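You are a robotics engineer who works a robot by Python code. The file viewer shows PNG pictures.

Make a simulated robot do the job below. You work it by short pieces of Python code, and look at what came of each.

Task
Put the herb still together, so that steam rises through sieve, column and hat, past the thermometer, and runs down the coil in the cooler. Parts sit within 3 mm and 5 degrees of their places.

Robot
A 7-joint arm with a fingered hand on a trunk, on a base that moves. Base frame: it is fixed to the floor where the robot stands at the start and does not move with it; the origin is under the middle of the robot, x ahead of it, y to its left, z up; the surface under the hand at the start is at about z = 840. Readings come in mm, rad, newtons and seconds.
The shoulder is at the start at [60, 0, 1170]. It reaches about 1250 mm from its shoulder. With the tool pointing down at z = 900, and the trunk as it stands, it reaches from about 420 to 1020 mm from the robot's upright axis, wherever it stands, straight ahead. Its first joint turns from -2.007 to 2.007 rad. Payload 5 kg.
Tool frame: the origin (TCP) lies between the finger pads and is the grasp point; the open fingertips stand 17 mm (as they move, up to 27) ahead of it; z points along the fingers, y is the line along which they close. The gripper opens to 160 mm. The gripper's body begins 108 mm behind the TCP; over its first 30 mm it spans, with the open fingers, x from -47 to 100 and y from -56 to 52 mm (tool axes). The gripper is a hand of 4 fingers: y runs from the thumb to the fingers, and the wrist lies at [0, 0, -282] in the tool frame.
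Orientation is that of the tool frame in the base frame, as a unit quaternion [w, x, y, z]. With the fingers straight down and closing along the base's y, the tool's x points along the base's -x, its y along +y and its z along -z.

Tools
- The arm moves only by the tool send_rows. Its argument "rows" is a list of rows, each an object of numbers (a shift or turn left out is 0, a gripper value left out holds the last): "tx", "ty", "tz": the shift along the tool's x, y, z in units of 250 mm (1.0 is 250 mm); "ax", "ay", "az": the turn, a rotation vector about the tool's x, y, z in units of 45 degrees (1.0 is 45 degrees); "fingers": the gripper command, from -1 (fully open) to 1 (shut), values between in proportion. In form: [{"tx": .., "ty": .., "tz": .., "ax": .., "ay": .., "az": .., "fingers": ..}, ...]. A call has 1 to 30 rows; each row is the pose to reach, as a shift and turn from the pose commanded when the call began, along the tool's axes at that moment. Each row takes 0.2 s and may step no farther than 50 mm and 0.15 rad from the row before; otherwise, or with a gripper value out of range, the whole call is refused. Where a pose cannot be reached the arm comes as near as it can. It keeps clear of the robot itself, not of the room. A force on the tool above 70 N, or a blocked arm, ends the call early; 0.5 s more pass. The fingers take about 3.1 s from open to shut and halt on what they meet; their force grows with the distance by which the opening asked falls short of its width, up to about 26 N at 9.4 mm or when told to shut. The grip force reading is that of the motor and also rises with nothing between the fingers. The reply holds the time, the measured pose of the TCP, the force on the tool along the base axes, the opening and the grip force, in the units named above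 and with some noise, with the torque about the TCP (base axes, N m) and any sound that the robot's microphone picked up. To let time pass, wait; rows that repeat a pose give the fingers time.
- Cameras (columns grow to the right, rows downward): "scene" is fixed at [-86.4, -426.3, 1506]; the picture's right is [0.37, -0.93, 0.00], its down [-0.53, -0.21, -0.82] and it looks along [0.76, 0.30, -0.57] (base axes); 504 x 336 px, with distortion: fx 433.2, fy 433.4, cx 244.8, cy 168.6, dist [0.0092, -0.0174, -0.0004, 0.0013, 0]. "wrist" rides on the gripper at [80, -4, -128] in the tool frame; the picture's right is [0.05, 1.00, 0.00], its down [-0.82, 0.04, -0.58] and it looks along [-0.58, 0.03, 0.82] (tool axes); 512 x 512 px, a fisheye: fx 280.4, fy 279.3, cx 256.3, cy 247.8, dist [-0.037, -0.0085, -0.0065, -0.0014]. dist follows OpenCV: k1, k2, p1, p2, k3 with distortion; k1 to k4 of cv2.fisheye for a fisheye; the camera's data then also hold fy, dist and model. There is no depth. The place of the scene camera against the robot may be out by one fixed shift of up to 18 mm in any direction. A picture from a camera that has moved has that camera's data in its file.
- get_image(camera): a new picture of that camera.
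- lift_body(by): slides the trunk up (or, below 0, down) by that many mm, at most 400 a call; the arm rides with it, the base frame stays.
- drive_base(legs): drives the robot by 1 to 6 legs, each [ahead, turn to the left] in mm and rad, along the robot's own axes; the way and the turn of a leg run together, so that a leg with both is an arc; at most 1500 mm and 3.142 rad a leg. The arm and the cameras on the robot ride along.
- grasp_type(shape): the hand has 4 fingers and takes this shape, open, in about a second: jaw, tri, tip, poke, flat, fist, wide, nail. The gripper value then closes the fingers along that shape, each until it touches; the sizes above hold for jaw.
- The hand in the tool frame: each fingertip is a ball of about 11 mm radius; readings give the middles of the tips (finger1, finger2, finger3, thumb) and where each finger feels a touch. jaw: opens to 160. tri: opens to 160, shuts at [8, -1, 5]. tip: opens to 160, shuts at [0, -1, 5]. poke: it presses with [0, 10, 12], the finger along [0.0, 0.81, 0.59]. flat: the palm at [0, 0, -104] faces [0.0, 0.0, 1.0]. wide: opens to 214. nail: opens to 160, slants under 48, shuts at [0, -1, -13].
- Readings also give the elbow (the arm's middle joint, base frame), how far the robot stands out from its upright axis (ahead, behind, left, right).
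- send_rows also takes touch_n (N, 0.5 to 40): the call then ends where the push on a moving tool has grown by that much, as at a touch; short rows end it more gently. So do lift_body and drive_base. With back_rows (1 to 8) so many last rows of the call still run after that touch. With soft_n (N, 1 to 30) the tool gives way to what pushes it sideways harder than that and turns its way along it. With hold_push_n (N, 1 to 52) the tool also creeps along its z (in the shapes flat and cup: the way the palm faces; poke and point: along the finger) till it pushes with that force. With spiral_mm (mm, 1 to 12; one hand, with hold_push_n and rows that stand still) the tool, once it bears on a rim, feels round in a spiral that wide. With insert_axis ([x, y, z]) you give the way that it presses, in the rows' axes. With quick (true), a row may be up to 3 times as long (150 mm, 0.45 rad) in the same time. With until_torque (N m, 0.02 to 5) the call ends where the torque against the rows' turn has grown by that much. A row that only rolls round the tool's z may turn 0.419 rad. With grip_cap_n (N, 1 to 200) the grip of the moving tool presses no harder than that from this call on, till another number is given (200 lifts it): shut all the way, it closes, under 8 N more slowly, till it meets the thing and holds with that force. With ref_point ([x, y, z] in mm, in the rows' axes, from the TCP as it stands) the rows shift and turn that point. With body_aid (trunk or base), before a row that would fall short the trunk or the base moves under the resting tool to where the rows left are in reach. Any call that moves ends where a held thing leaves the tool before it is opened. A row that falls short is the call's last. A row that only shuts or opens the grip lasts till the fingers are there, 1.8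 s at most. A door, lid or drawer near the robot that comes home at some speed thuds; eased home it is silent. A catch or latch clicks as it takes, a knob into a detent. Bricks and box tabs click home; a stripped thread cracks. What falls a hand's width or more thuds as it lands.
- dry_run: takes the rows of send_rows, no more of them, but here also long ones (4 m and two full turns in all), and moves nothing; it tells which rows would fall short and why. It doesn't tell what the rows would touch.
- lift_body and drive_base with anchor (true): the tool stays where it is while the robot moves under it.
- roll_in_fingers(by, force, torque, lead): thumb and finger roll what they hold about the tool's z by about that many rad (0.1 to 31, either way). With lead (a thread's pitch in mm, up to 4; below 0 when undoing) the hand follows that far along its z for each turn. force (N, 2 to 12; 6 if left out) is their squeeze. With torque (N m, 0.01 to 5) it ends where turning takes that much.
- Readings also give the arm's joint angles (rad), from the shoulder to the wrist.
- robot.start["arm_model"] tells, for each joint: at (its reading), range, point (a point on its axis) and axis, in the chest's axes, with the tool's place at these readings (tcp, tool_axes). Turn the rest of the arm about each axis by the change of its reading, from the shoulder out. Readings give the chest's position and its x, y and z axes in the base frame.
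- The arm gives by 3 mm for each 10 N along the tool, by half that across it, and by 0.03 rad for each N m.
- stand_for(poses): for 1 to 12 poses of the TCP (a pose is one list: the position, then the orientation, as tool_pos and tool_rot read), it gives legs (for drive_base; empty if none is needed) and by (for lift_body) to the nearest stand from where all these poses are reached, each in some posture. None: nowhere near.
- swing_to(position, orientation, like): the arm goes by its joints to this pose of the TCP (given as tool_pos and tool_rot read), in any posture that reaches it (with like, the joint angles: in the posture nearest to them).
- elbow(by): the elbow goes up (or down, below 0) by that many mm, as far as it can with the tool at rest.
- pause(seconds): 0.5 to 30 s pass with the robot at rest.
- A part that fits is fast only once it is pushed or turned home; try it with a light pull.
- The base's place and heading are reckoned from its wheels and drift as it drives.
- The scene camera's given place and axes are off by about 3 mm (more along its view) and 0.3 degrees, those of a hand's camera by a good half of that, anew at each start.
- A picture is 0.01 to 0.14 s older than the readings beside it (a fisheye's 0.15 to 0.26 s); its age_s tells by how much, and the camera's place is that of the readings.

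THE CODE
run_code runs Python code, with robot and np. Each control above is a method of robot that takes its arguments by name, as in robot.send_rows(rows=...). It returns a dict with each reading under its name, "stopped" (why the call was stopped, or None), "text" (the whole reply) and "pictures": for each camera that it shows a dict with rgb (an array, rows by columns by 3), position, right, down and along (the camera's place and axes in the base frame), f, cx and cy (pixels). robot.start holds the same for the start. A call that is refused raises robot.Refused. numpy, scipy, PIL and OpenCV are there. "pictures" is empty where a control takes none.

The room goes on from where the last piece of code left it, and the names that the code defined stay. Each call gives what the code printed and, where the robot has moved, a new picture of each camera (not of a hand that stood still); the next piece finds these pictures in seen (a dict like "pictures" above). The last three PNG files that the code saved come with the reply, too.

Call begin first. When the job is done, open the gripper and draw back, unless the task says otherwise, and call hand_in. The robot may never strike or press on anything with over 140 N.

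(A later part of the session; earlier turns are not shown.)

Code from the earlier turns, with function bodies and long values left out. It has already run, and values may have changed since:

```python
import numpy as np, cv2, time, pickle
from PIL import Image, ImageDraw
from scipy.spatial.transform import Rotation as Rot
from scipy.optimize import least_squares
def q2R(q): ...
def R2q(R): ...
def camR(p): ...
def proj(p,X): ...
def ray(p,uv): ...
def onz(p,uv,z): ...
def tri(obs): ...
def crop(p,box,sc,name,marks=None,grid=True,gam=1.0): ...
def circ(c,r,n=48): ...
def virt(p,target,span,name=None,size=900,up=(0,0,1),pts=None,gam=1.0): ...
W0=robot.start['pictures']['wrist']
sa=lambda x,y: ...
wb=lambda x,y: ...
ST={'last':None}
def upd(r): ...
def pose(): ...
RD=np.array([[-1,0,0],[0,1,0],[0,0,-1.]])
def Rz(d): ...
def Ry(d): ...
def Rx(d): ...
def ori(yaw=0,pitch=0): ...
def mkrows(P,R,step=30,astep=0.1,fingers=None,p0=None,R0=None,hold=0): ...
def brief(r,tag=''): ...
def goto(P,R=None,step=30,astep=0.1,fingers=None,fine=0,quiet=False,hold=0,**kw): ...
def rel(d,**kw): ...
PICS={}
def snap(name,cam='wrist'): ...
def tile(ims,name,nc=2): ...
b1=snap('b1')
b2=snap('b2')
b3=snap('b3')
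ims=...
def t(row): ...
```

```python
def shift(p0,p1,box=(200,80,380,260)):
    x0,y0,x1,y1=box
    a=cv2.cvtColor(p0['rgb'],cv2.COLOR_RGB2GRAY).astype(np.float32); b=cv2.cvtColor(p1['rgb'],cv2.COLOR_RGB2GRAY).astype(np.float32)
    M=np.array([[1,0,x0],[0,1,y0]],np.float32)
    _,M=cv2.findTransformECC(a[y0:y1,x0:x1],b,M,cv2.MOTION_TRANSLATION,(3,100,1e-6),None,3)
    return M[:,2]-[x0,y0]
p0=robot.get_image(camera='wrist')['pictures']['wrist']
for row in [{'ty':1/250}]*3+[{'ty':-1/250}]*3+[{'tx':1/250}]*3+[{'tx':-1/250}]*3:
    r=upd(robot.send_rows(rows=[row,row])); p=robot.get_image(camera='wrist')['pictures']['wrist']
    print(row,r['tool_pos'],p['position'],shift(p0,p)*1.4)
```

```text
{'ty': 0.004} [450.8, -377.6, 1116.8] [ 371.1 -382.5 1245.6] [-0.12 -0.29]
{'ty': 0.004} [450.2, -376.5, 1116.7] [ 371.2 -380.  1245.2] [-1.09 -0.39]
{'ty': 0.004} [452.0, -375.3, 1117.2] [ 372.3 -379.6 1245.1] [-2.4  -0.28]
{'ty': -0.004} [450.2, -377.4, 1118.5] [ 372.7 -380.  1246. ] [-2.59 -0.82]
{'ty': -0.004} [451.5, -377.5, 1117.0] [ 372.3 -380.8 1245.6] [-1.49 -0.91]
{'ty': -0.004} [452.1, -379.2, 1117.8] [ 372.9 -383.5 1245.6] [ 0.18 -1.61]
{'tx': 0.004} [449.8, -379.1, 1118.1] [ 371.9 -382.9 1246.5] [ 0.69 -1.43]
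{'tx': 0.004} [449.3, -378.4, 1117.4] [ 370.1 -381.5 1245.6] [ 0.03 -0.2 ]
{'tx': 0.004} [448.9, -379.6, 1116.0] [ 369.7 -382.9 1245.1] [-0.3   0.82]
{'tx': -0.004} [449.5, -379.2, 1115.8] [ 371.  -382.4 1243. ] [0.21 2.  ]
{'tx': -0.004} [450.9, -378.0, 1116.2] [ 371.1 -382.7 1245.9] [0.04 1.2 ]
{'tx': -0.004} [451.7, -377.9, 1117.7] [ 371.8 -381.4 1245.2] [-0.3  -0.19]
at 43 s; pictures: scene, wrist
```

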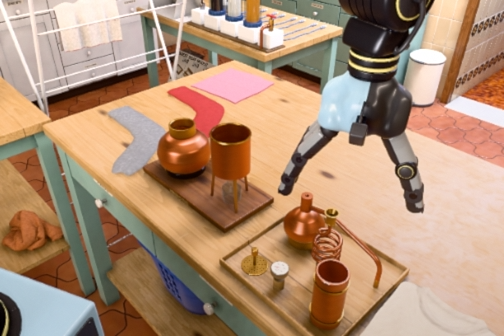

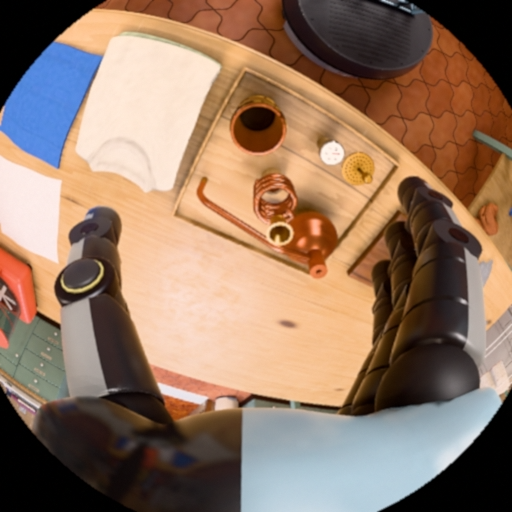

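```python
src3 = r'''
CT=np.array([80,-4,-128.])
CRT=None
def cmd(): return ST['P'].copy(), ST['R'].copy()
def resync(): ST['P'],ST['R']=pose()
def goto(P,R=None,step=30,astep=0.1,fingers=None,quiet=False,hold=1,**kw):
    P=np.array(P,float)
    if R is None: R=ST['R']
    while True:
        p0,R0=cmd()
        rows=mkrows(P,R,step,astep,fingers,p0=p0,R0=R0,hold=hold)
        part=rows[:30]
        r=upd(robot.send_rows(rows=part,**kw))
        l=part[-1]
        ST['P']=p0+R0@np.array([l['tx'],l['ty'],l['tz']])*250
        ST['R']=R0@Rot.from_rotvec(np.array([l['ax'],l['ay'],l['az']])*np.pi/4).as_matrix()
        if r['stopped'] or kw.get('hold_push_n') or kw.get('soft_n'): resync(); break
        if len(rows)<=30: break
    e=pose()[0]-ST['P']
    if not quiet: brief(r); print('     err',e,np.round(Rot.from_matrix(pose()[1]@ST['R'].T).as_rotvec(),3).tolist())
    if np.linalg.norm(e)>6: print('BIG ERR',e,r['text'])
    return r
def rel(d,**kw):
    return goto(ST['P']+np.array(d,float),ST['R'],**kw)
def snap(name,cam='wrist'):
    r=robot.get_image(camera=cam); p=dict(r['pictures'][cam])
    p['tp'],p['tR']=pose(); p['cp'],p['cR']=cmd(); p['j']=ST['last'].get('joint angles'); PICS[name]=p
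    pickle.dump(PICS,open('pics.pkl','wb'))
    return p
def tile(ims,name,nc=2):
    w,h=ims[0].size; nr=(len(ims)+nc-1)//nc
    T=Image.new('RGB',(w*nc,h*nr))
    for i,m in enumerate(ims): T.paste(m,((i%nc)*w,(i//nc)*h))
    T.save(name)
def dry(P,R):
    p0,R0=cmd(); rows=mkrows(P,R,200,0.5,p0=p0,R0=R0)
    print(robot.dry_run(rows=rows)['text'])
'''
open('mv2.py','w').write(src3); exec(src3)
ST['P']=np.array([451.3,-378.8,1117.3]); ST['R']=Rx(0.1)@Rz(0.1)@RD
goto([560,-400,1100],ori(-90)); c1=snap('c1')
goto([600,-330,1070],ori(-170)); c2=snap('c2')
goto([730,-420,1050],ori(-205)); c3=snap('c3')
dry([730,-420,920],ori(-205,10))
```

```text
t 47.1 pos [559.9, -400.4, 1099.5] z [0.006, -0.003, -1.0] y [1.0, -0.008, 0.006] F [-0.9, 0.4, 0.5] T [-0.01, -0.03, 0.01] gap 160.1 0.0 
     err [-0.1 -0.4 -0.5] [-0.003, -0.006, -0.008]
 t 50.5 pos [601.1, -331.3, 1069.1] z [0.002, -0.002, -1.0] y [0.169, -0.986, 0.002] F [-0.4, 0.2, -0.1] T [0.04, -0.01, -0.02] gap 160.1 0.1 
     err [ 1.1 -1.3 -0.9] [-0.002, -0.002, -0.004]
 t 52.8 pos [730.6, -419.5, 1051.7] z [0.002, -0.0, -1.0] y [-0.425, -0.905, -0.0] F [0.5, 0.4, 0.4] T [0.0, -0.01, -0.03] gap 160.1 0.1 
     err [0.6 0.5 1.7] [-0.0, -0.002, -0.003]
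every row is in reach
fingertips at the last pose, as now bent (base frame): [[718.0, -515.0, 910.0], [691.0, -503.0, 915.0], [665.0, -490.0, 921.0], [769.0, -338.0, 917.0]]
at 53 s; pictures: scene, wrist
```

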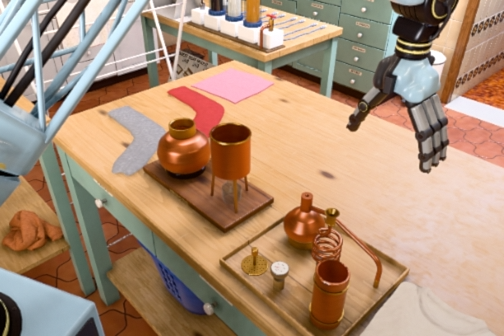

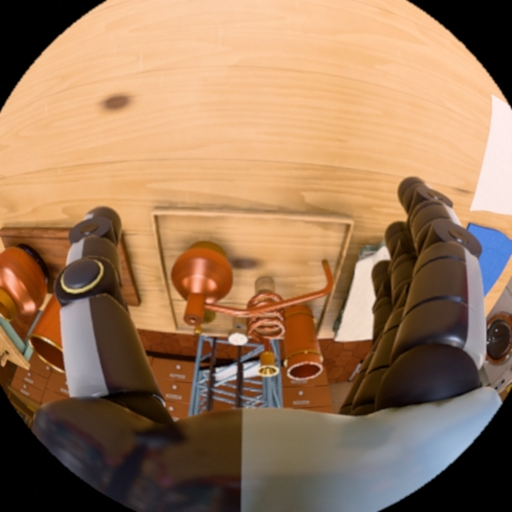

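```python
dry([700,-420,900],ori(-205,25))
goto([700,-420,900],ori(-205,25),step=20); c4=snap('c4')
v=virt(c4,[560,-360,905],300,'a.png',size=1200)
```

```text
every row is in reach
fingertips at the last pose, as now bent (base frame): [[685.0, -514.0, 883.0], [660.0, -502.0, 896.0], [636.0, -490.0, 908.0], [739.0, -338.0, 897.0]]
 t 54.8 pos [700.4, -422.6, 902.7] z [-0.375, 0.176, -0.91] y [-0.425, -0.905, 0.0] F [0.1, 0.5, 0.0] T [-0.02, -0.03, 0.01] gap 160.1 0.1 
     err [ 0.4 -2.6  2.7] [-0.004, -0.008, -0.003]
at 55 s; pictures: scene, wrist, a.png
```

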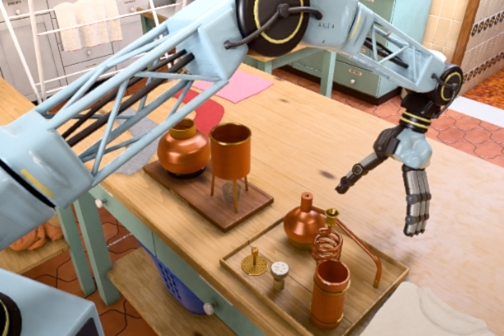

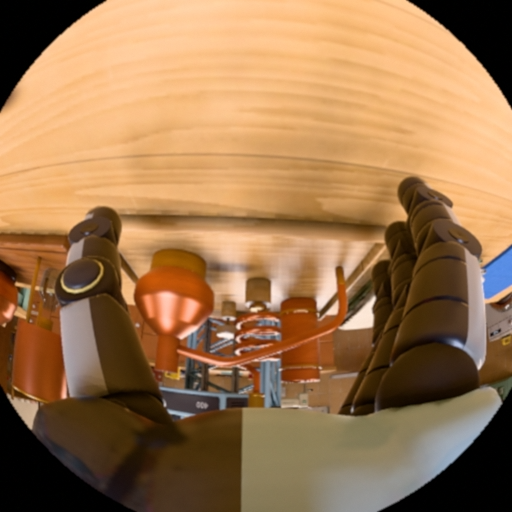

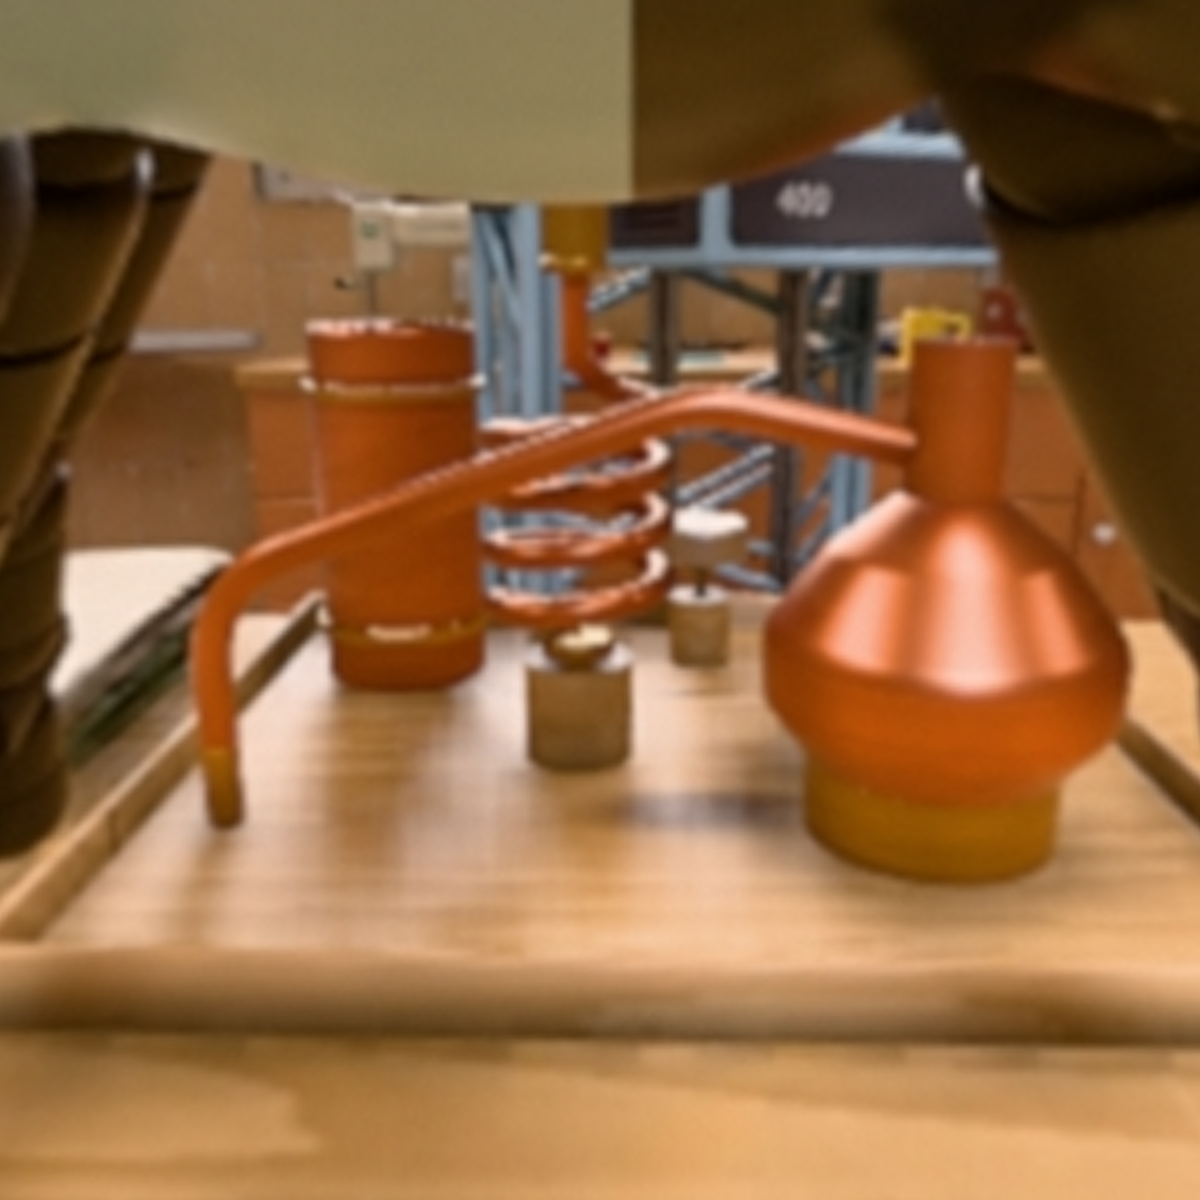

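```python
goto([700,-420,950],ori(-205,25),step=20); c5=snap('c5')
goto([720,-420,1080],ori(-205,10),step=25,quiet=True)
dry([850,-100,1080],ori(-205,0))
dry([830,-100,960],ori(-205,10))
```

```text
t 56.0 pos [701.0, -419.7, 951.5] z [-0.375, 0.176, -0.91] y [-0.425, -0.905, 0.0] F [-0.7, 0.2, 0.5] T [-0.03, 0.04, -0.04] gap 160.1 0.1 
     err [1.  0.3 1.5] [-0.004, -0.008, -0.003]
every row is in reach
fingertips at the last pose, as now bent (base frame): [[840.0, -196.0, 1075.0], [813.0, -183.0, 1075.0], [786.0, -170.0, 1075.0], [891.0, -18.0, 1076.0]]
every row is in reach
fingertips at the last pose, as now bent (base frame): [[819.0, -195.0, 950.0], [793.0, -183.0, 955.0], [766.0, -170.0, 960.0], [871.0, -18.0, 956.0]]
at 58 s; pictures: scene, wrist
```

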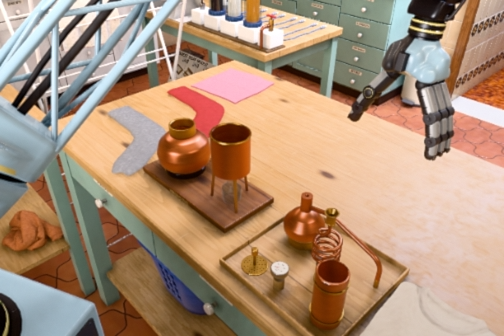

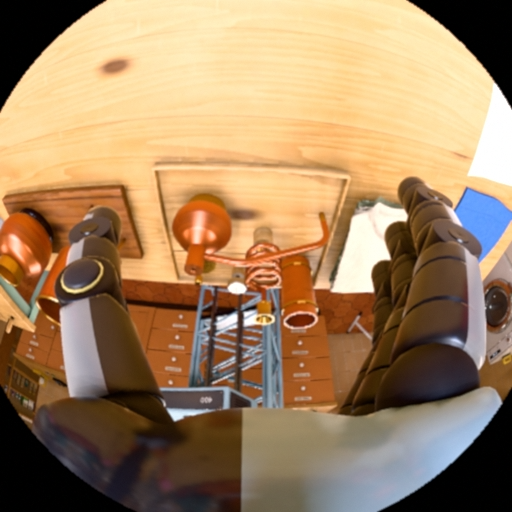

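```python
c6=snap('c6')
goto([850,-100,1090],ori(-205,10)); c7=snap('c7')
goto([850,-100,985],ori(-205,15),step=20); c8=snap('c8')
print(ST['last']['elbow'])
v=virt(c8,[695,-13,940],340,'a.png',size=1200)
v=virt(c5,[540,-350,905],300,'b.png',size=1200)
```

```text
t 60.5 pos [854.3, -101.2, 1088.9] z [-0.154, 0.071, -0.986] y [-0.425, -0.905, 0.001] F [0.6, -0.5, 0.7] T [0.04, -0.01, 0.0] gap 160.1 0.1 
     err [ 4.3 -1.2 -1.1] [-0.003, -0.004, -0.002]
 t 62.3 pos [851.3, -99.9, 985.3] z [-0.234, 0.107, -0.966] y [-0.423, -0.906, 0.002] F [0.4, -1.0, 1.1] T [-0.01, -0.02, 0.02] gap 160.1 0.1 
     err [1.3 0.1 0.3] [-0.003, -0.0, -0.0]
[495.8, -34.4, 1419.3]
at 62 s; pictures: scene, wrist, a.png, b.png
```

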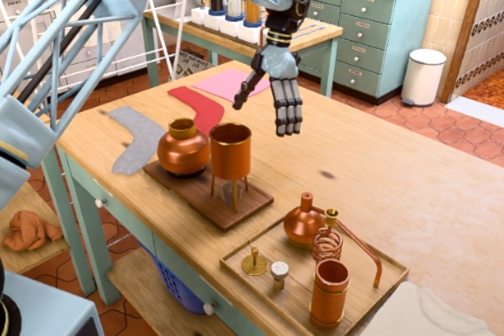

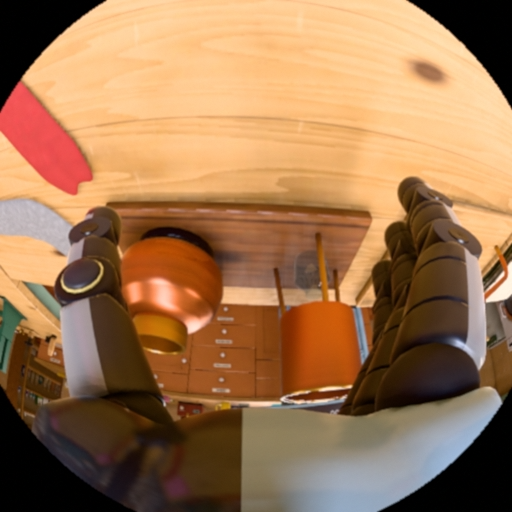

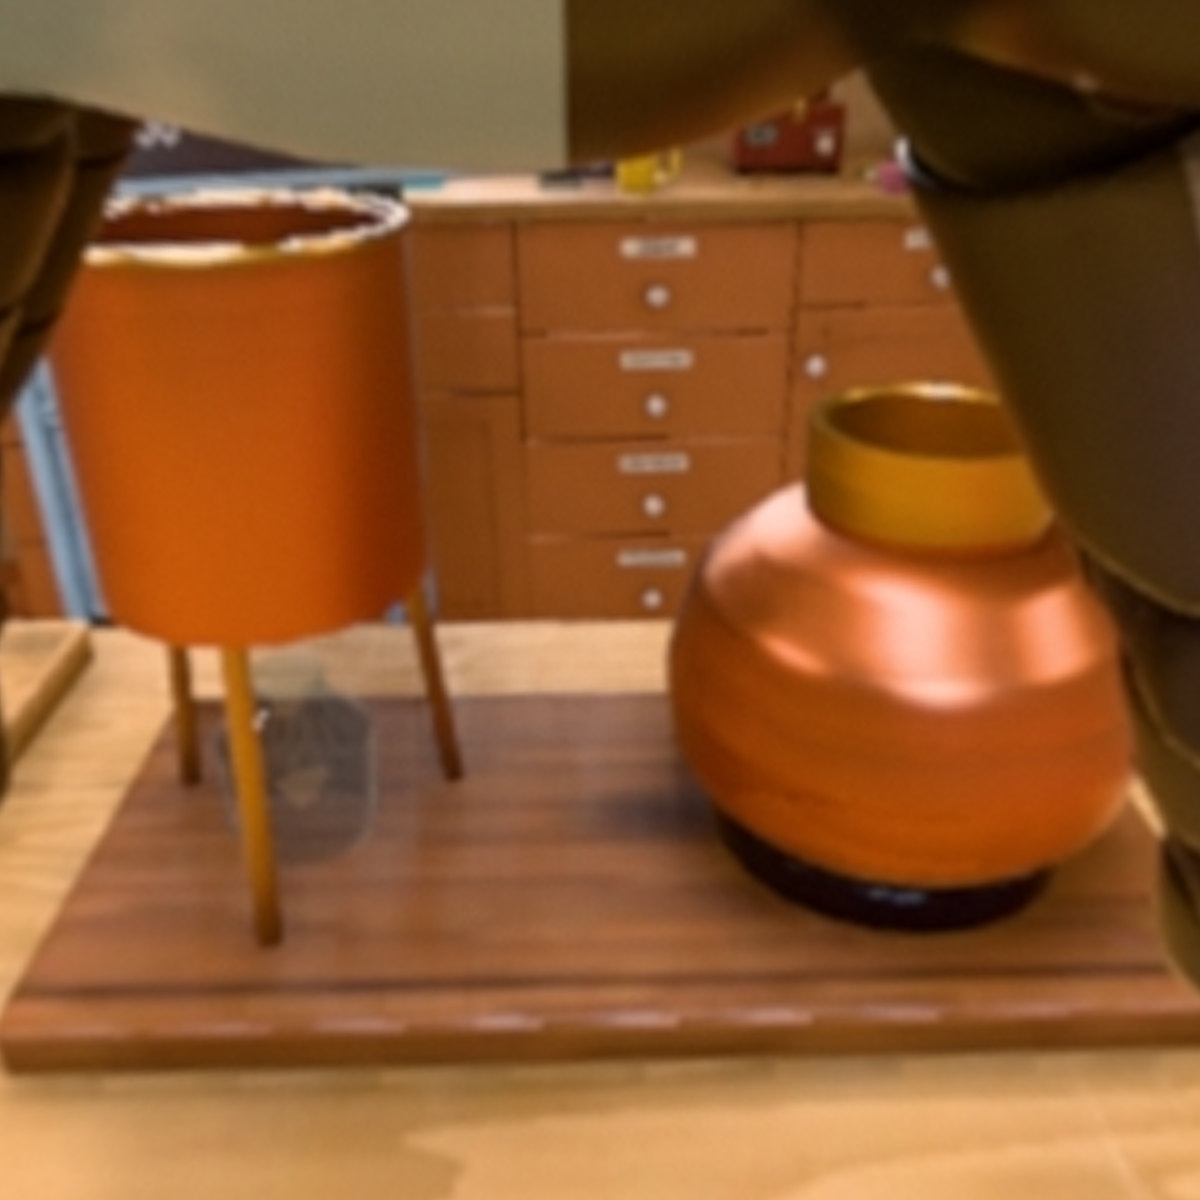

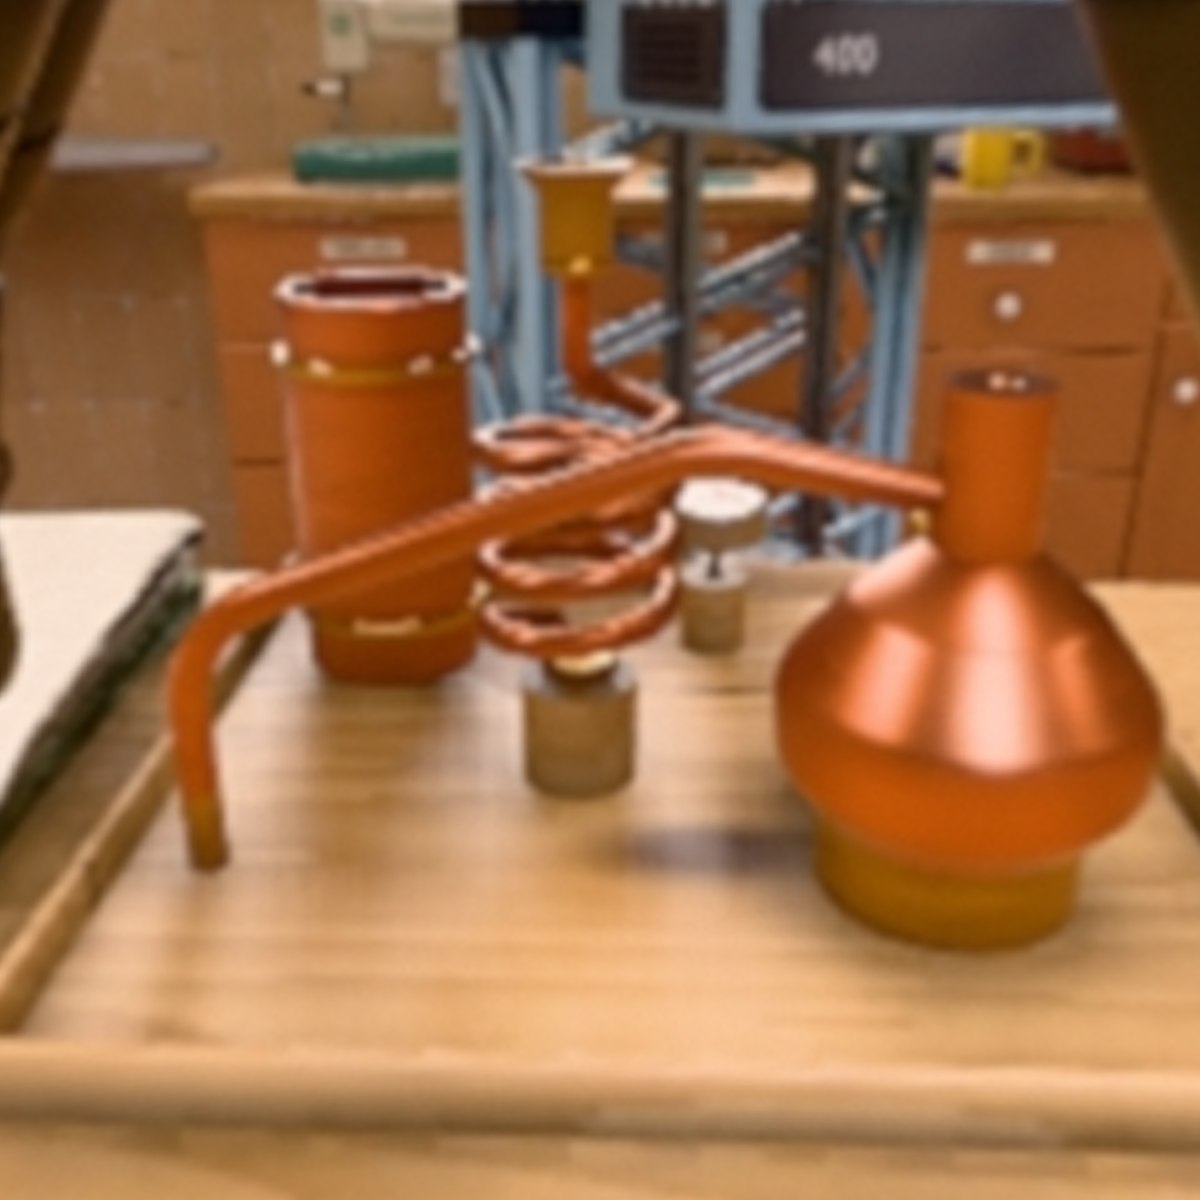

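```python
goto([850,-100,1110],ori(-205,0),quiet=True)
goto([700,40,1110],ori(-205,0)); d1=snap('d1')
goto([620,-80,1110],ori(-205,0)); d2=snap('d2')
goto([660,-110,1110],ori(-115,0)); d3=snap('d3')
goto([715,30,1110],ori(-115,0)); d4=snap('d4')
goto([715,30,1110],ori(-25,0)); d5=snap('d5')
goto([660,-110,1110],ori(-25,0)); d6=snap('d6')
goto([580,-290,1090],ori(-25,0)); d7=snap('d7')
goto([500,-300,1060],ori(-25,0)); d8=snap('d8')
goto([500,-300,1060],ori(-115,0)); d9=snap('d9')
goto([480,-300,1060],ori(-205,0)); d10=snap('d10')
tile([Image.fromarray(PICS['d%d'%i]['rgb']) for i in range(1,10)],'a.png',3)
```

```text
t 65.7 pos [703.3, 39.0, 1109.4] z [0.009, -0.006, -1.0] y [-0.426, -0.905, 0.002] F [-0.5, 0.4, -0.1] T [0.01, 0.02, 0.01] gap 160.1 0.0 
     err [ 3.3 -1.  -0.6] [-0.006, -0.009, -0.003]
 t 67.2 pos [622.8, -81.7, 1110.1] z [0.008, -0.002, -1.0] y [-0.424, -0.906, -0.002] F [0.0, 0.3, -0.4] T [-0.01, 0.04, 0.01] gap 160.1 0.2 
     err [ 2.8 -1.7  0.1] [-0.002, -0.008, -0.001]
 t 70.8 pos [661.8, -108.5, 1109.8] z [-0.001, -0.003, -1.0] y [0.906, -0.424, 0.001] F [-0.3, 0.3, -0.9] T [0.0, 0.02, -0.04] gap 160.1 0.0 
     err [ 1.8  1.5 -0.2] [-0.003, 0.001, -0.001]
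 t 72.6 pos [716.0, 29.0, 1106.7] z [0.0, -0.004, -1.0] y [0.904, -0.428, 0.002] F [0.8, -0.6, 0.5] T [0.0, -0.01, -0.01] gap 160.1 0.2 
     err [ 1.  -1.  -3.3] [-0.004, -0.0, -0.006]
 t 76.5 pos [716.2, 29.1, 1108.7] z [0.001, -0.006, -1.0] y [0.425, 0.905, -0.005] F [-0.3, -0.7, -0.9] T [0.0, -0.01, -0.01] gap 160.1 0.0 
     err [ 1.2 -0.9 -1.3] [-0.006, -0.001, -0.003]
 t 78.3 pos [661.5, -113.8, 1109.7] z [0.003, -0.005, -1.0] y [0.427, 0.904, -0.003] F [0.3, 0.3, -0.2] T [-0.02, 0.01, 0.01] gap 160.1 0.2 
     err [ 1.5 -3.8 -0.3] [-0.005, -0.003, -0.005]
 t 80.2 pos [580.8, -290.2, 1089.5] z [0.003, -0.005, -1.0] y [0.427, 0.904, -0.003] F [0.0, 0.1, -0.7] T [0.0, -0.03, -0.01] gap 160.1 0.0 
     err [ 0.8 -0.2 -0.5] [-0.005, -0.003, -0.005]
 t 81.4 pos [499.8, -300.3, 1060.2] z [0.005, -0.007, -1.0] y [0.427, 0.904, -0.005] F [-0.9, -0.4, -1.3] T [-0.01, 0.03, 0.02] gap 160.1 0.0 
     err [-0.2 -0.3  0.2] [-0.007, -0.005, -0.005]
 t 85.0 pos [499.6, -301.1, 1060.7] z [0.003, -0.005, -1.0] y [0.904, -0.428, 0.005] F [-0.5, 0.3, 0.4] T [-0.03, 0.03, 0.0] gap 160.1 0.1 
     err [-0.4 -1.1  0.7] [-0.005, -0.003, -0.006]
 t 88.6 pos [481.7, -300.0, 1060.8] z [-0.002, 0.002, -1.0] y [-0.429, -0.903, -0.002] F [0.6, 0.3, 0.0] T [0.01, 0.01, 0.04] gap 160.1 0.0 
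     err [1.7 0.  0.8] [0.002, 0.002, -0.008]
at 89 s; pictures: scene, wrist, a.png
```

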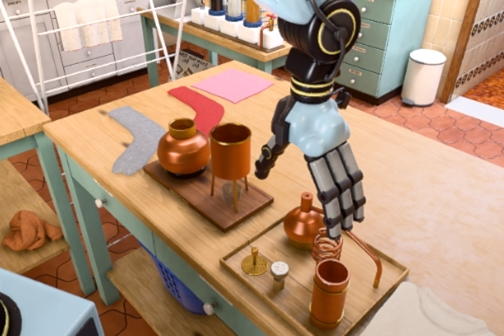

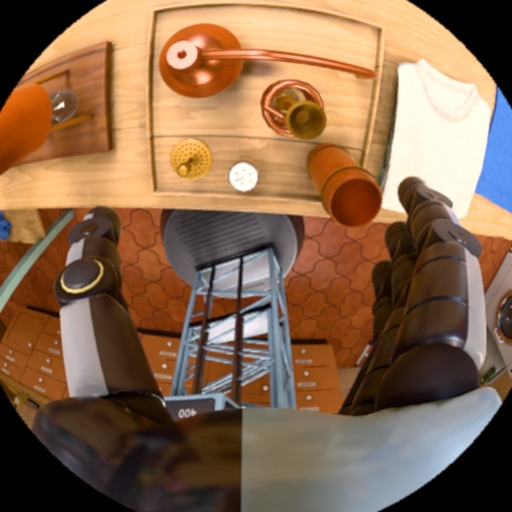

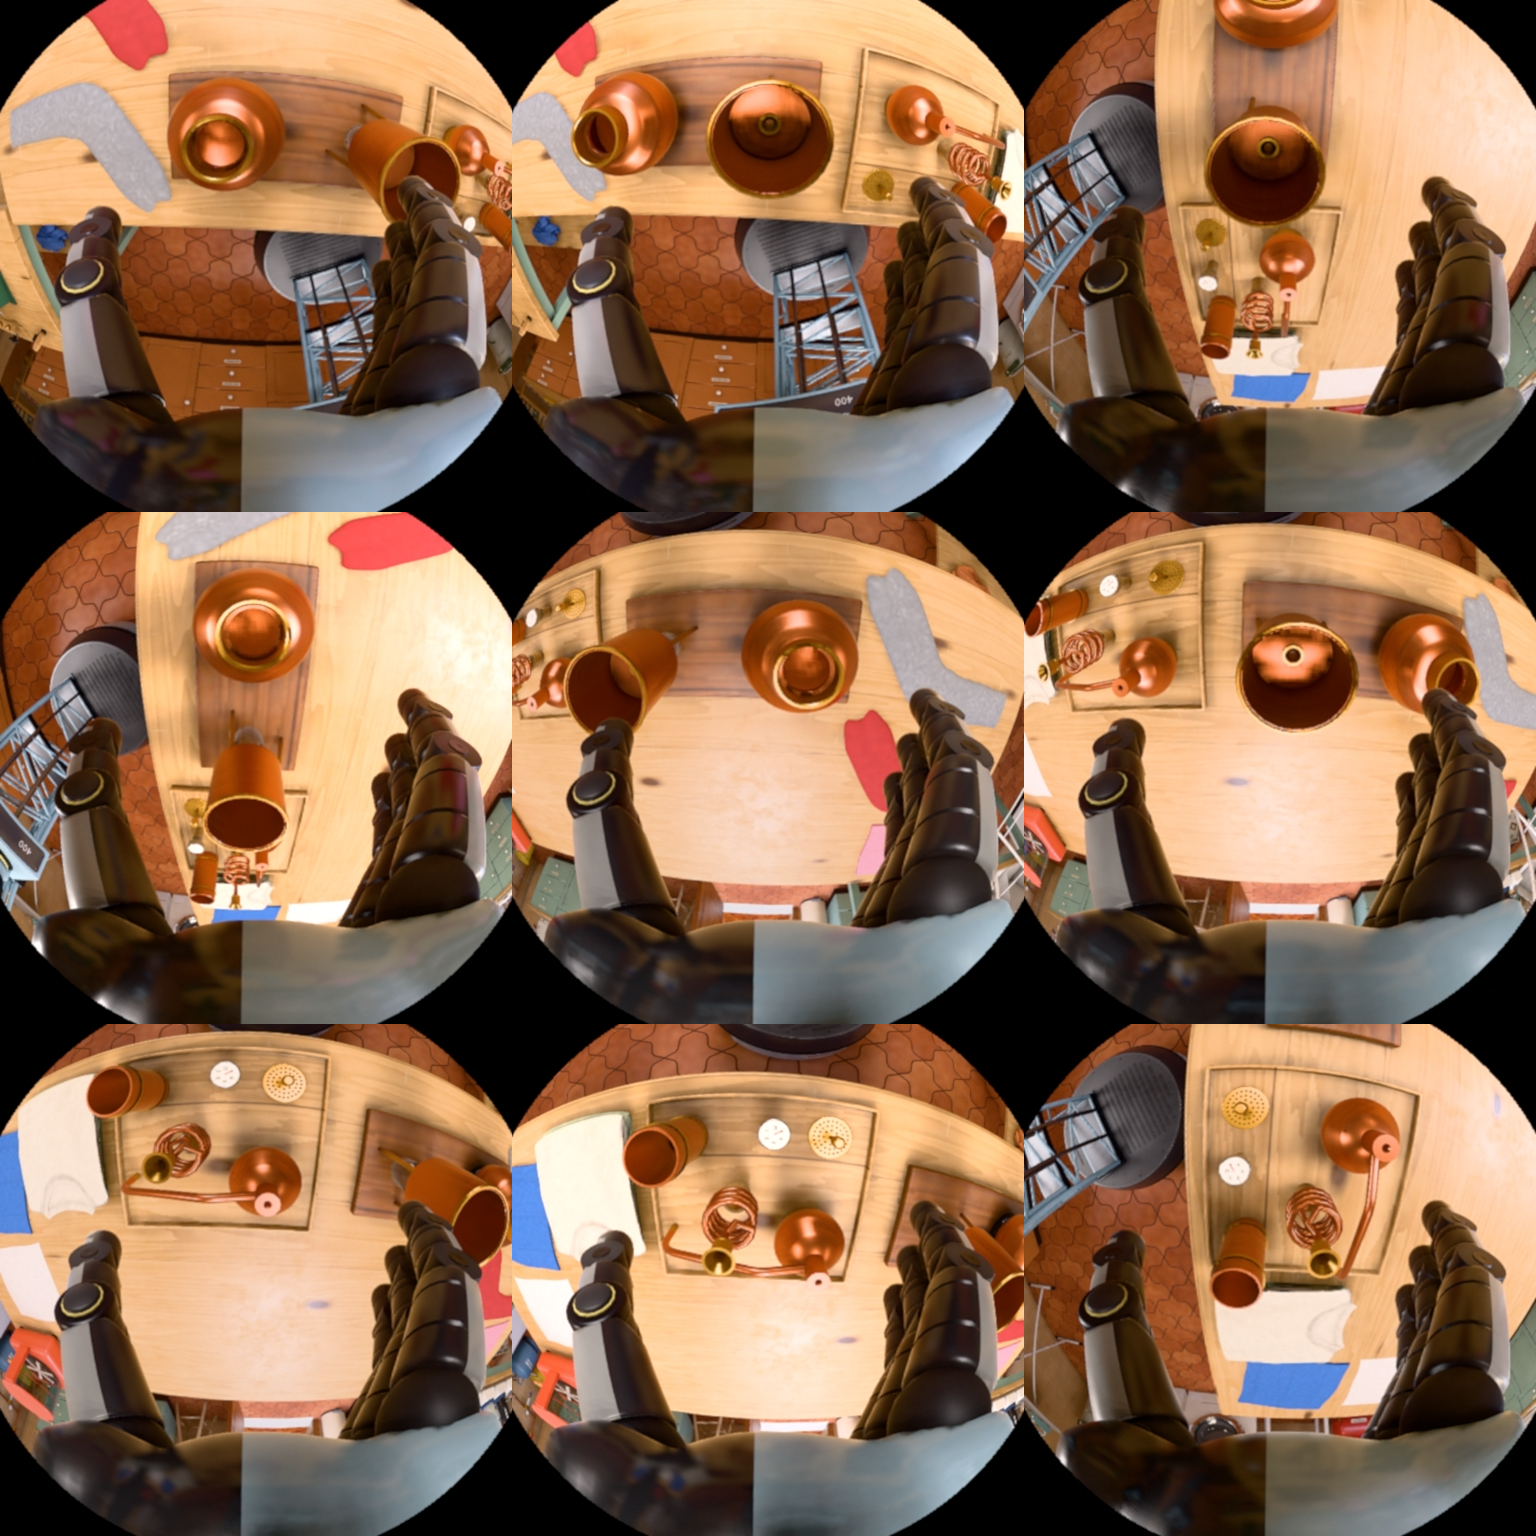

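```python
src4=r'''
from scipy.ndimage import map_coordinates, gaussian_filter
HM=np.zeros((512,512),np.uint8)
cv2.fillPoly(HM,[np.array([(100,202),(126,215),(128,290),(178,415),(240,404),(338,404),(366,330),(366,262),(382,222),(392,180),(415,172),(470,210),(492,260),(495,380),(512,390),(512,512),(0,512),(25,400),(58,385),(50,275),(68,220)])],1)
yy,xx=np.mgrid[:512,:512]; HM[np.hypot(xx-256,yy-250)>272]=1
def samp(p,uv,sig=0.0):
    img=p['rgb'].astype(np.float32)
    uv=uv.astype(np.float32)
    return cv2.remap(img,uv[...,0],uv[...,1],cv2.INTER_CUBIC,borderMode=cv2.BORDER_REPLICATE)
def edgepts(p,c,r,w,mask=HM,n=72,ang=None):
    t=np.linspace(0,2*np.pi,n,endpoint=False) if ang is None else np.radians(np.linspace(ang[0],ang[1],n))
    s=np.linspace(-w,w,41)
    X=np.array(c)[None,None]+((r+s)[None,:,None])*np.stack([np.cos(t),np.sin(t),0*t],1)[:,None,:]
    uv=proj(p,X.reshape(-1,3)).reshape(n,41,2)
    I=samp(p,uv); g=np.linalg.norm(np.gradient(I,axis=1),axis=2)
    ok=(uv.min((1,2))>1)&(uv.max((1,2))<510)
    if mask is not None:
        ui=np.clip(uv[:,20].round().astype(int),0,511); ok&=mask[ui[:,1],ui[:,0]]==0
    return t,s,g,ok,uv
def fitc(p,c,r,w=4,mask=HM,fixr=False,ang=None,rw=1.0):
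    t,s,g,ok,uv=edgepts(p,c,r,w+rw+1,mask,ang=ang)
    if ok.sum()<40: return None
    g=g[ok]; t=t[ok]; gn=np.sqrt(g/(g.max(1,keepdims=True)+1e-6)); ds=s[1]-s[0]
    def score(dx,dy,dr):
        q=(dx[...,None]*np.cos(t)+dy[...,None]*np.sin(t)+dr[...,None]-s[0])/ds
        q=np.clip(q,0,39.999); i=q.astype(int); f=q-i; k=np.arange(len(t))
        return ((gn[k,i]*(1-f)+gn[k,i+1]*f)**2).mean(-1)
    c=np.array(c,float); b=np.zeros(3)
    for W,RW in ((w,rw),(w/6,rw/4),(w/30,rw/20)):
        A=np.meshgrid(b[0]+np.linspace(-W,W,17),b[1]+np.linspace(-W,W,17),b[2]+(np.zeros(1) if fixr else np.linspace(-RW,RW,9)))
        sc=score(*A); i=np.unravel_index(sc.argmax(),sc.shape); b=np.array([a[i] for a in A])
    return c+[b[0],b[1],0], r+b[2], sc.max(), ok.mean()
def rect(p,c,half,size=200,circs=(),gam=1.0):
    u=np.linspace(half,-half,size); Y,X=np.meshgrid(u,u)
    P=np.stack([c[0]+X,c[1]+Y,c[2]+0*X],-1)
    uv=proj(p,P.reshape(-1,3)).reshape(size,size,2)
    im=Image.fromarray((255*np.clip(samp(p,uv)/255,0,1)**gam).astype(np.uint8)); d=ImageDraw.Draw(im)
    for cc,rr in circs:
        for q in circ(cc,rr,36):
            x=(half-(q[1]-c[1]))/(2*half)*(size-1); y=(half-(q[0]-c[0]))/(2*half)*(size-1)
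            d.ellipse([x-.8,y-.8,x+.8,y+.8],fill=(0,255,0))
    return im
'''
open('fit.py','w').write(src4); exec(src4)
PICS['W0']=dict(W0)
C={'pot':([732,67,980],35.3),'cool':([657,-96,1031],49),'col':([422,-376,954],30),'dial':([459,-276,886],17),'sieve':([492,-214,836],28),'fun':([523,-349,993],16),'hat':([607,-284,953],12),'bush':([657,-96,927],7)}
V={'pot':['a3','a4','a5','a6','d1','d2','d4','d5'],'cool':['a1','a2','a6','d2','d3','d4','d5','d6'],'bush':['a1','a2','d2','d3','d6']}
for k in ['col','dial','sieve','fun','hat']: V[k]=['W0','b1','b2','b3','c1','c2','d7','d8','d9','d10']
ims=[]
for k,(c,r) in C.items():
    for v in V[k]:
        ims.append(rect(PICS[v],c,r*1.25+5,150,[(c,r)])); ImageDraw.Draw(ims[-1]).text((2,2),v,fill=(0,0,255))
    while len(ims)%10: ims.append(Image.new('RGB',(150,150)))
tile(ims,'a.png',10)
```

```text
at 89 s; pictures: a.png
```

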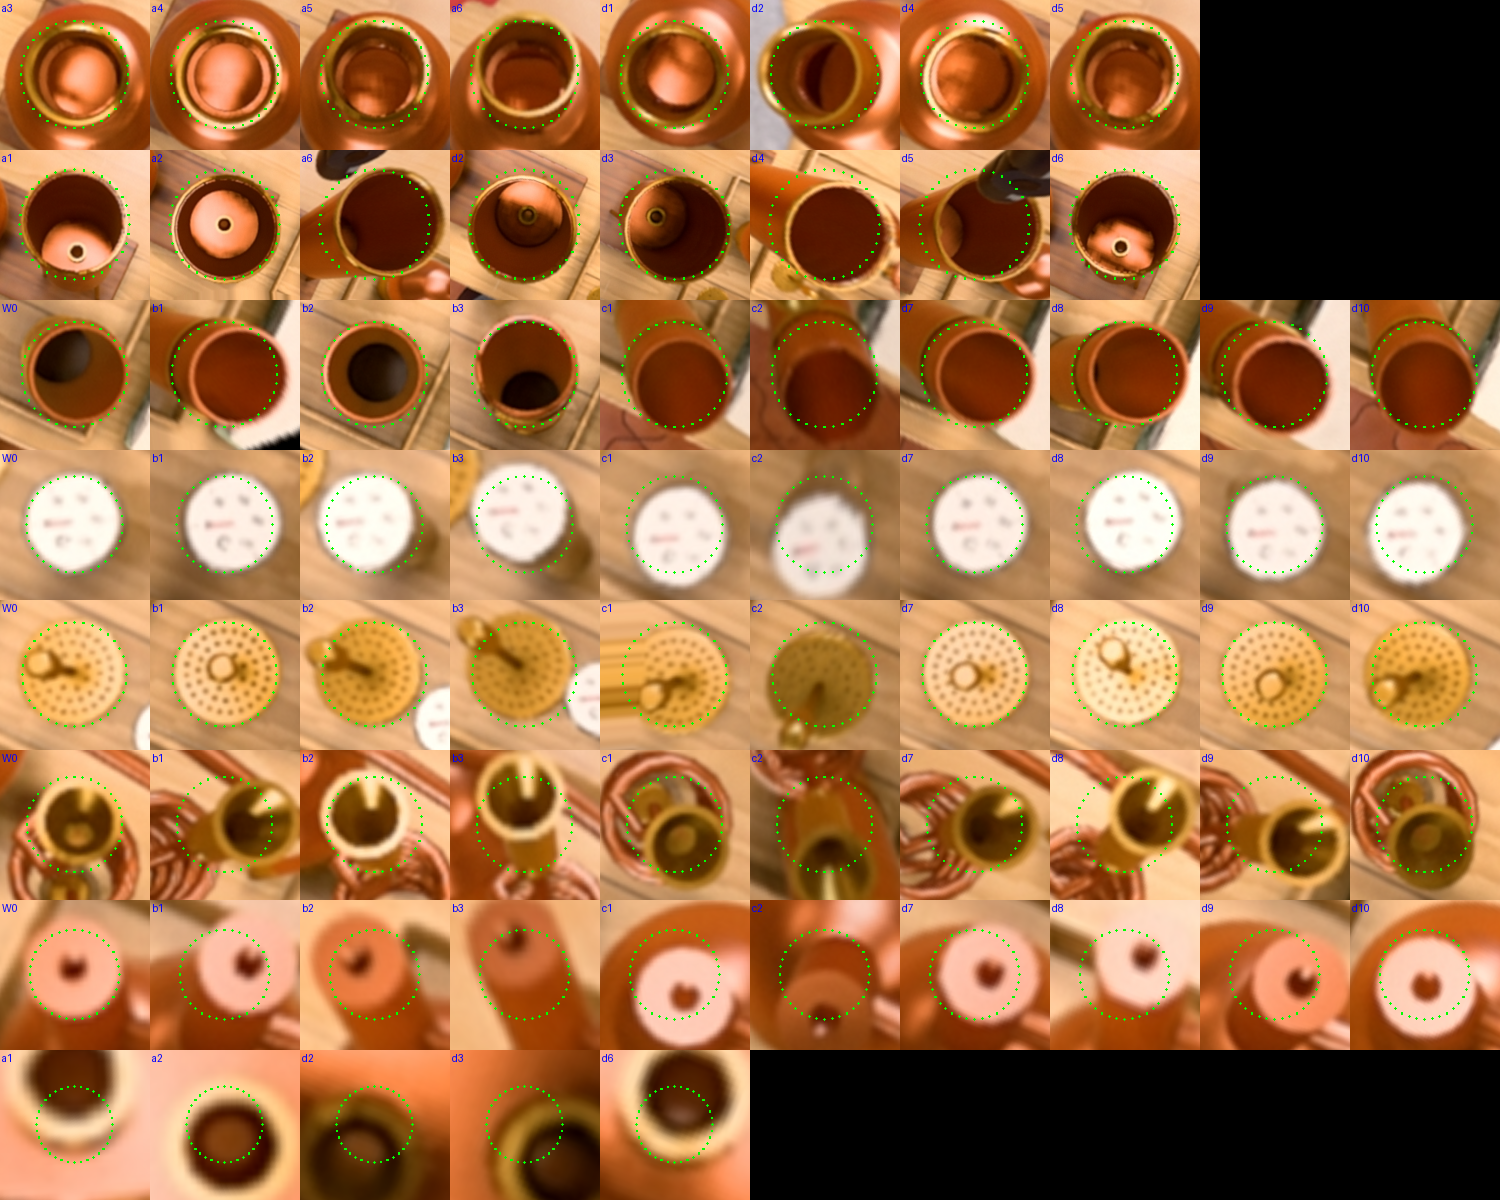

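```python
C={'pot':([732,68,990],32.5),'cool':([655,-97,1041],46),'col':([423,-378,965],27.5),'dial':([459.5,-277,894],16),'sieve':([492,-214,843],27),'fun':([523,-350,1007],13.5),'hat':([607,-286,965],12),'bush':([655,-97,944],8)}
def fitall(PP,w):
    obs=[];ims=[]
    for k,(c,r) in C.items():
        for v in V[k]:
            f=fitc(PP[v],c,r,w=w,rw=0.8)
            if f is None: continue
            obs.append((k,v,proj(PP[v],f[0])[0],f[1],f[2]))
            ims.append(rect(PP[v],c,r*1.25+5,150,[(f[0],f[1])])); ImageDraw.Draw(ims[-1]).text((2,2),v+' %.1f %.2f'%(f[1],f[2]),fill=(0,0,255))
        while len(ims)%10: ims.append(Image.new('RGB',(150,150)))
    tile(ims,'a.png',10); return obs
obs=fitall(PICS,4)
```

```text
at 89 s; pictures: a.png
```

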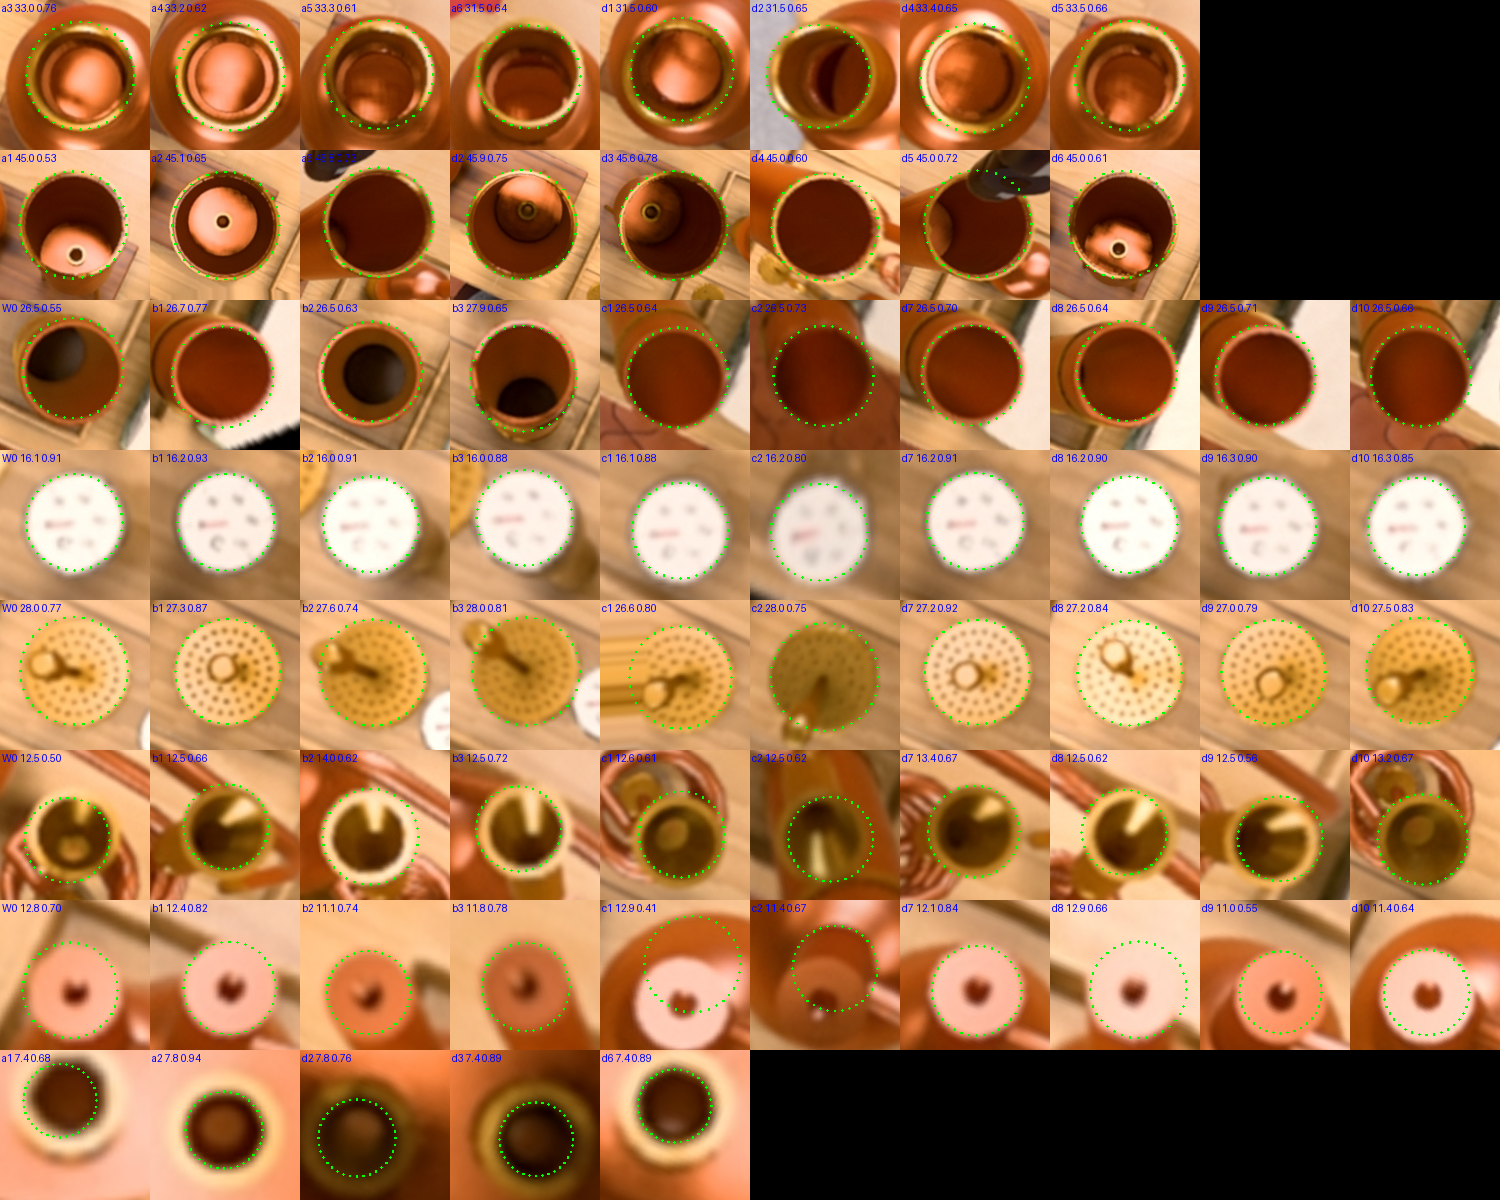

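```python
C={'pot':([732,68,989],34),'cool':([655,-97,1041],42.5),'col':([422.5,-378.5,965],24),'dial':([459.5,-277.3,894],16.2),'sieve':([492.5,-214.5,843],27.3),'fun':([520.5,-350.5,1007],14.5),'hat':([602,-286.5,965],12.2),'bush':([655,-97,946],7.5)}
obs=fitall(PICS,3)
def adj(p,m,d=None):
    """apply mount correction m (6: shift, rotvec in camera axes) and per-view d"""
    q=dict(p); R=camR(p)
    x=m if d is None else m+d
    q['position']=np.array(p['position'])+R.T@x[:3]
    R2=Rot.from_rotvec(x[3:]*1e-3).as_matrix().T@R
    q['right'],q['down'],q['along']=R2
    return q
def BA(obs,verbose=True):
    keys=list(C); views=sorted({o[1] for o in obs})
    def unpack(x): return x[:6],dict(zip(keys,x[6:6+3*len(keys)].reshape(-1,3))),dict(zip(views,x[6+3*len(keys):].reshape(-1,6)))
    def res(x):
        m,X,D=unpack(x); P={v:adj(PICS[v],m,D[v]) for v in views}
        r=[(proj(P[v],X[k])[0]-uv)/0.35 for k,v,uv,_,_ in obs]
        r=np.concatenate(r); r=np.sign(r)*np.sqrt(2*(np.sqrt(1+r*r)-1))
        return np.concatenate([r,m/[2,2,2,3,3,3]]+[D[v]/[.7,.7,.7,1,1,1] for v in views])
    x0=np.concatenate([np.zeros(6)]+[C[k][0] for k in keys]+[np.zeros(6*len(views))])
    s=least_squares(res,x0); m,X,D=unpack(s.x)
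    cov=np.linalg.inv(s.jac.T@s.jac); sd=np.sqrt(np.diag(cov))
    if verbose:
        print('mount',m,sd[:6])
        for i,k in enumerate(keys): print(k,X[k],sd[6+3*i:9+3*i])
        for k,v,uv,r,sc in obs:
            e=proj(adj(PICS[v],m,D[v]),X[k])[0]-uv
            if np.abs(e).max()>0.8: print('  ',k,v,e)
        print({v:np.round(D[v],1).tolist() for v in views})
    return m,X,D
m,X,D=BA(obs)
```

```text
mount [-0.59  0.43  0.18  0.3   2.3   6.53] [0.37 1.2  1.65 1.36 1.49 1.63]
pot [731.48  65.7  992.5 ] [0.36 0.33 2.25]
cool [ 654.12  -95.69 1044.73] [0.33 0.38 2.13]
col [ 423.88 -375.47  967.28] [0.4  0.38 2.16]
dial [ 460.42 -276.47  897.48] [0.36 0.35 2.28]
sieve [ 493.78 -215.03  847.05] [0.4  0.51 2.45]
fun [ 519.21 -349.39 1009.41] [0.29 0.3  2.1 ]
hat [ 600.65 -287.    968.68] [0.4  0.34 2.16]
bush [654.9  -95.21 964.09] [0.38 0.4  2.64]
   pot d1 [-0.12  1.33]
   cool a2 [1.23 0.1 ]
   cool d2 [-0.97 -0.12]
   cool d5 [-2.05 -0.71]
   cool d6 [-1.97  1.18]
   col d9 [1.8  0.11]
   col d10 [ 0.37 -1.72]
   dial d9 [0.11 0.88]
   sieve c1 [ 0.1  -0.88]
   sieve d9 [-1.21  0.21]
   sieve d10 [1.07 0.45]
   fun W0 [-3.2   3.37]
   fun c2 [-2.57 -0.57]
   fun d9 [1.17 0.02]
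   hat d9 [-0.5  -1.76]
   hat d10 [-1.53  0.64]
   bush a1 [-0.24  1.27]
   bush d6 [ 1.06 -0.52]
{'W0': [-0.4, -0.0, -0.4, 0.4, -0.4, 0.0], 'a1': [-1.3, -0.1, 0.1, -0.1, -0.7, -0.2], 'a2': [0.7, -0.0, 0.0, 0.1, 0.0, 0.1], 'a3': [0.6, 0.2, 0.0, -0.1, 0.3, 0.1], 'a4': [0.4, 0.3, 0.2, -0.2, 0.1, 0.1], 'a5': [-0.1, -0.0, -0.0, 0.0, -0.0, -0.0], 'a6': [0.0, -0.1, 0.3, 0.2, 0.2, -0.4], 'b1': [-0.7, -0.3, -0.2, -0.1, -0.2, 0.1], 'b2': [-0.8, 0.2, -0.0, -0.3, -0.8, 0.3], 'b3': [1.0, -0.4, -0.1, 0.2, 0.2, 0.0], 'c1': [0.6, -0.8, -1.2, 1.2, 0.2, 0.7], 'c2': [-0.1, -0.2, 0.2, -0.0, -0.2, 0.2], 'd1': [-0.6, 1.4, 0.4, -0.8, -0.2, -0.2], 'd10': [-0.1, -0.7, 0.2, 0.3, 1.0, -0.8], 'd2': [-0.4, -0.6, 0.5, 0.1, 0.2, 0.1], 'd3': [-0.4, 0.4, -0.0, -0.0, -0.1, -0.1], 'd4': [1.1, 0.4, 0.8, -0.2, 0.5, 0.4], 'd5': [0.1, -0.1, -0.9, 0.0, -0.2, 0.5], 'd6': [-0.6, 0.7, 0.2, -0.1, -0.0, 0.1], 'd7': [-1.1, -0.5, -0.8, 0.2, -0.6, 0.4], 'd8': [1.2, -0.1, 0.2, -0.1, 0.6, 0.5], 'd9': [0.7, 0.5, 0.4, -0.7, 0.6, -1.2]}
at 89 s; pictures: a.png
```

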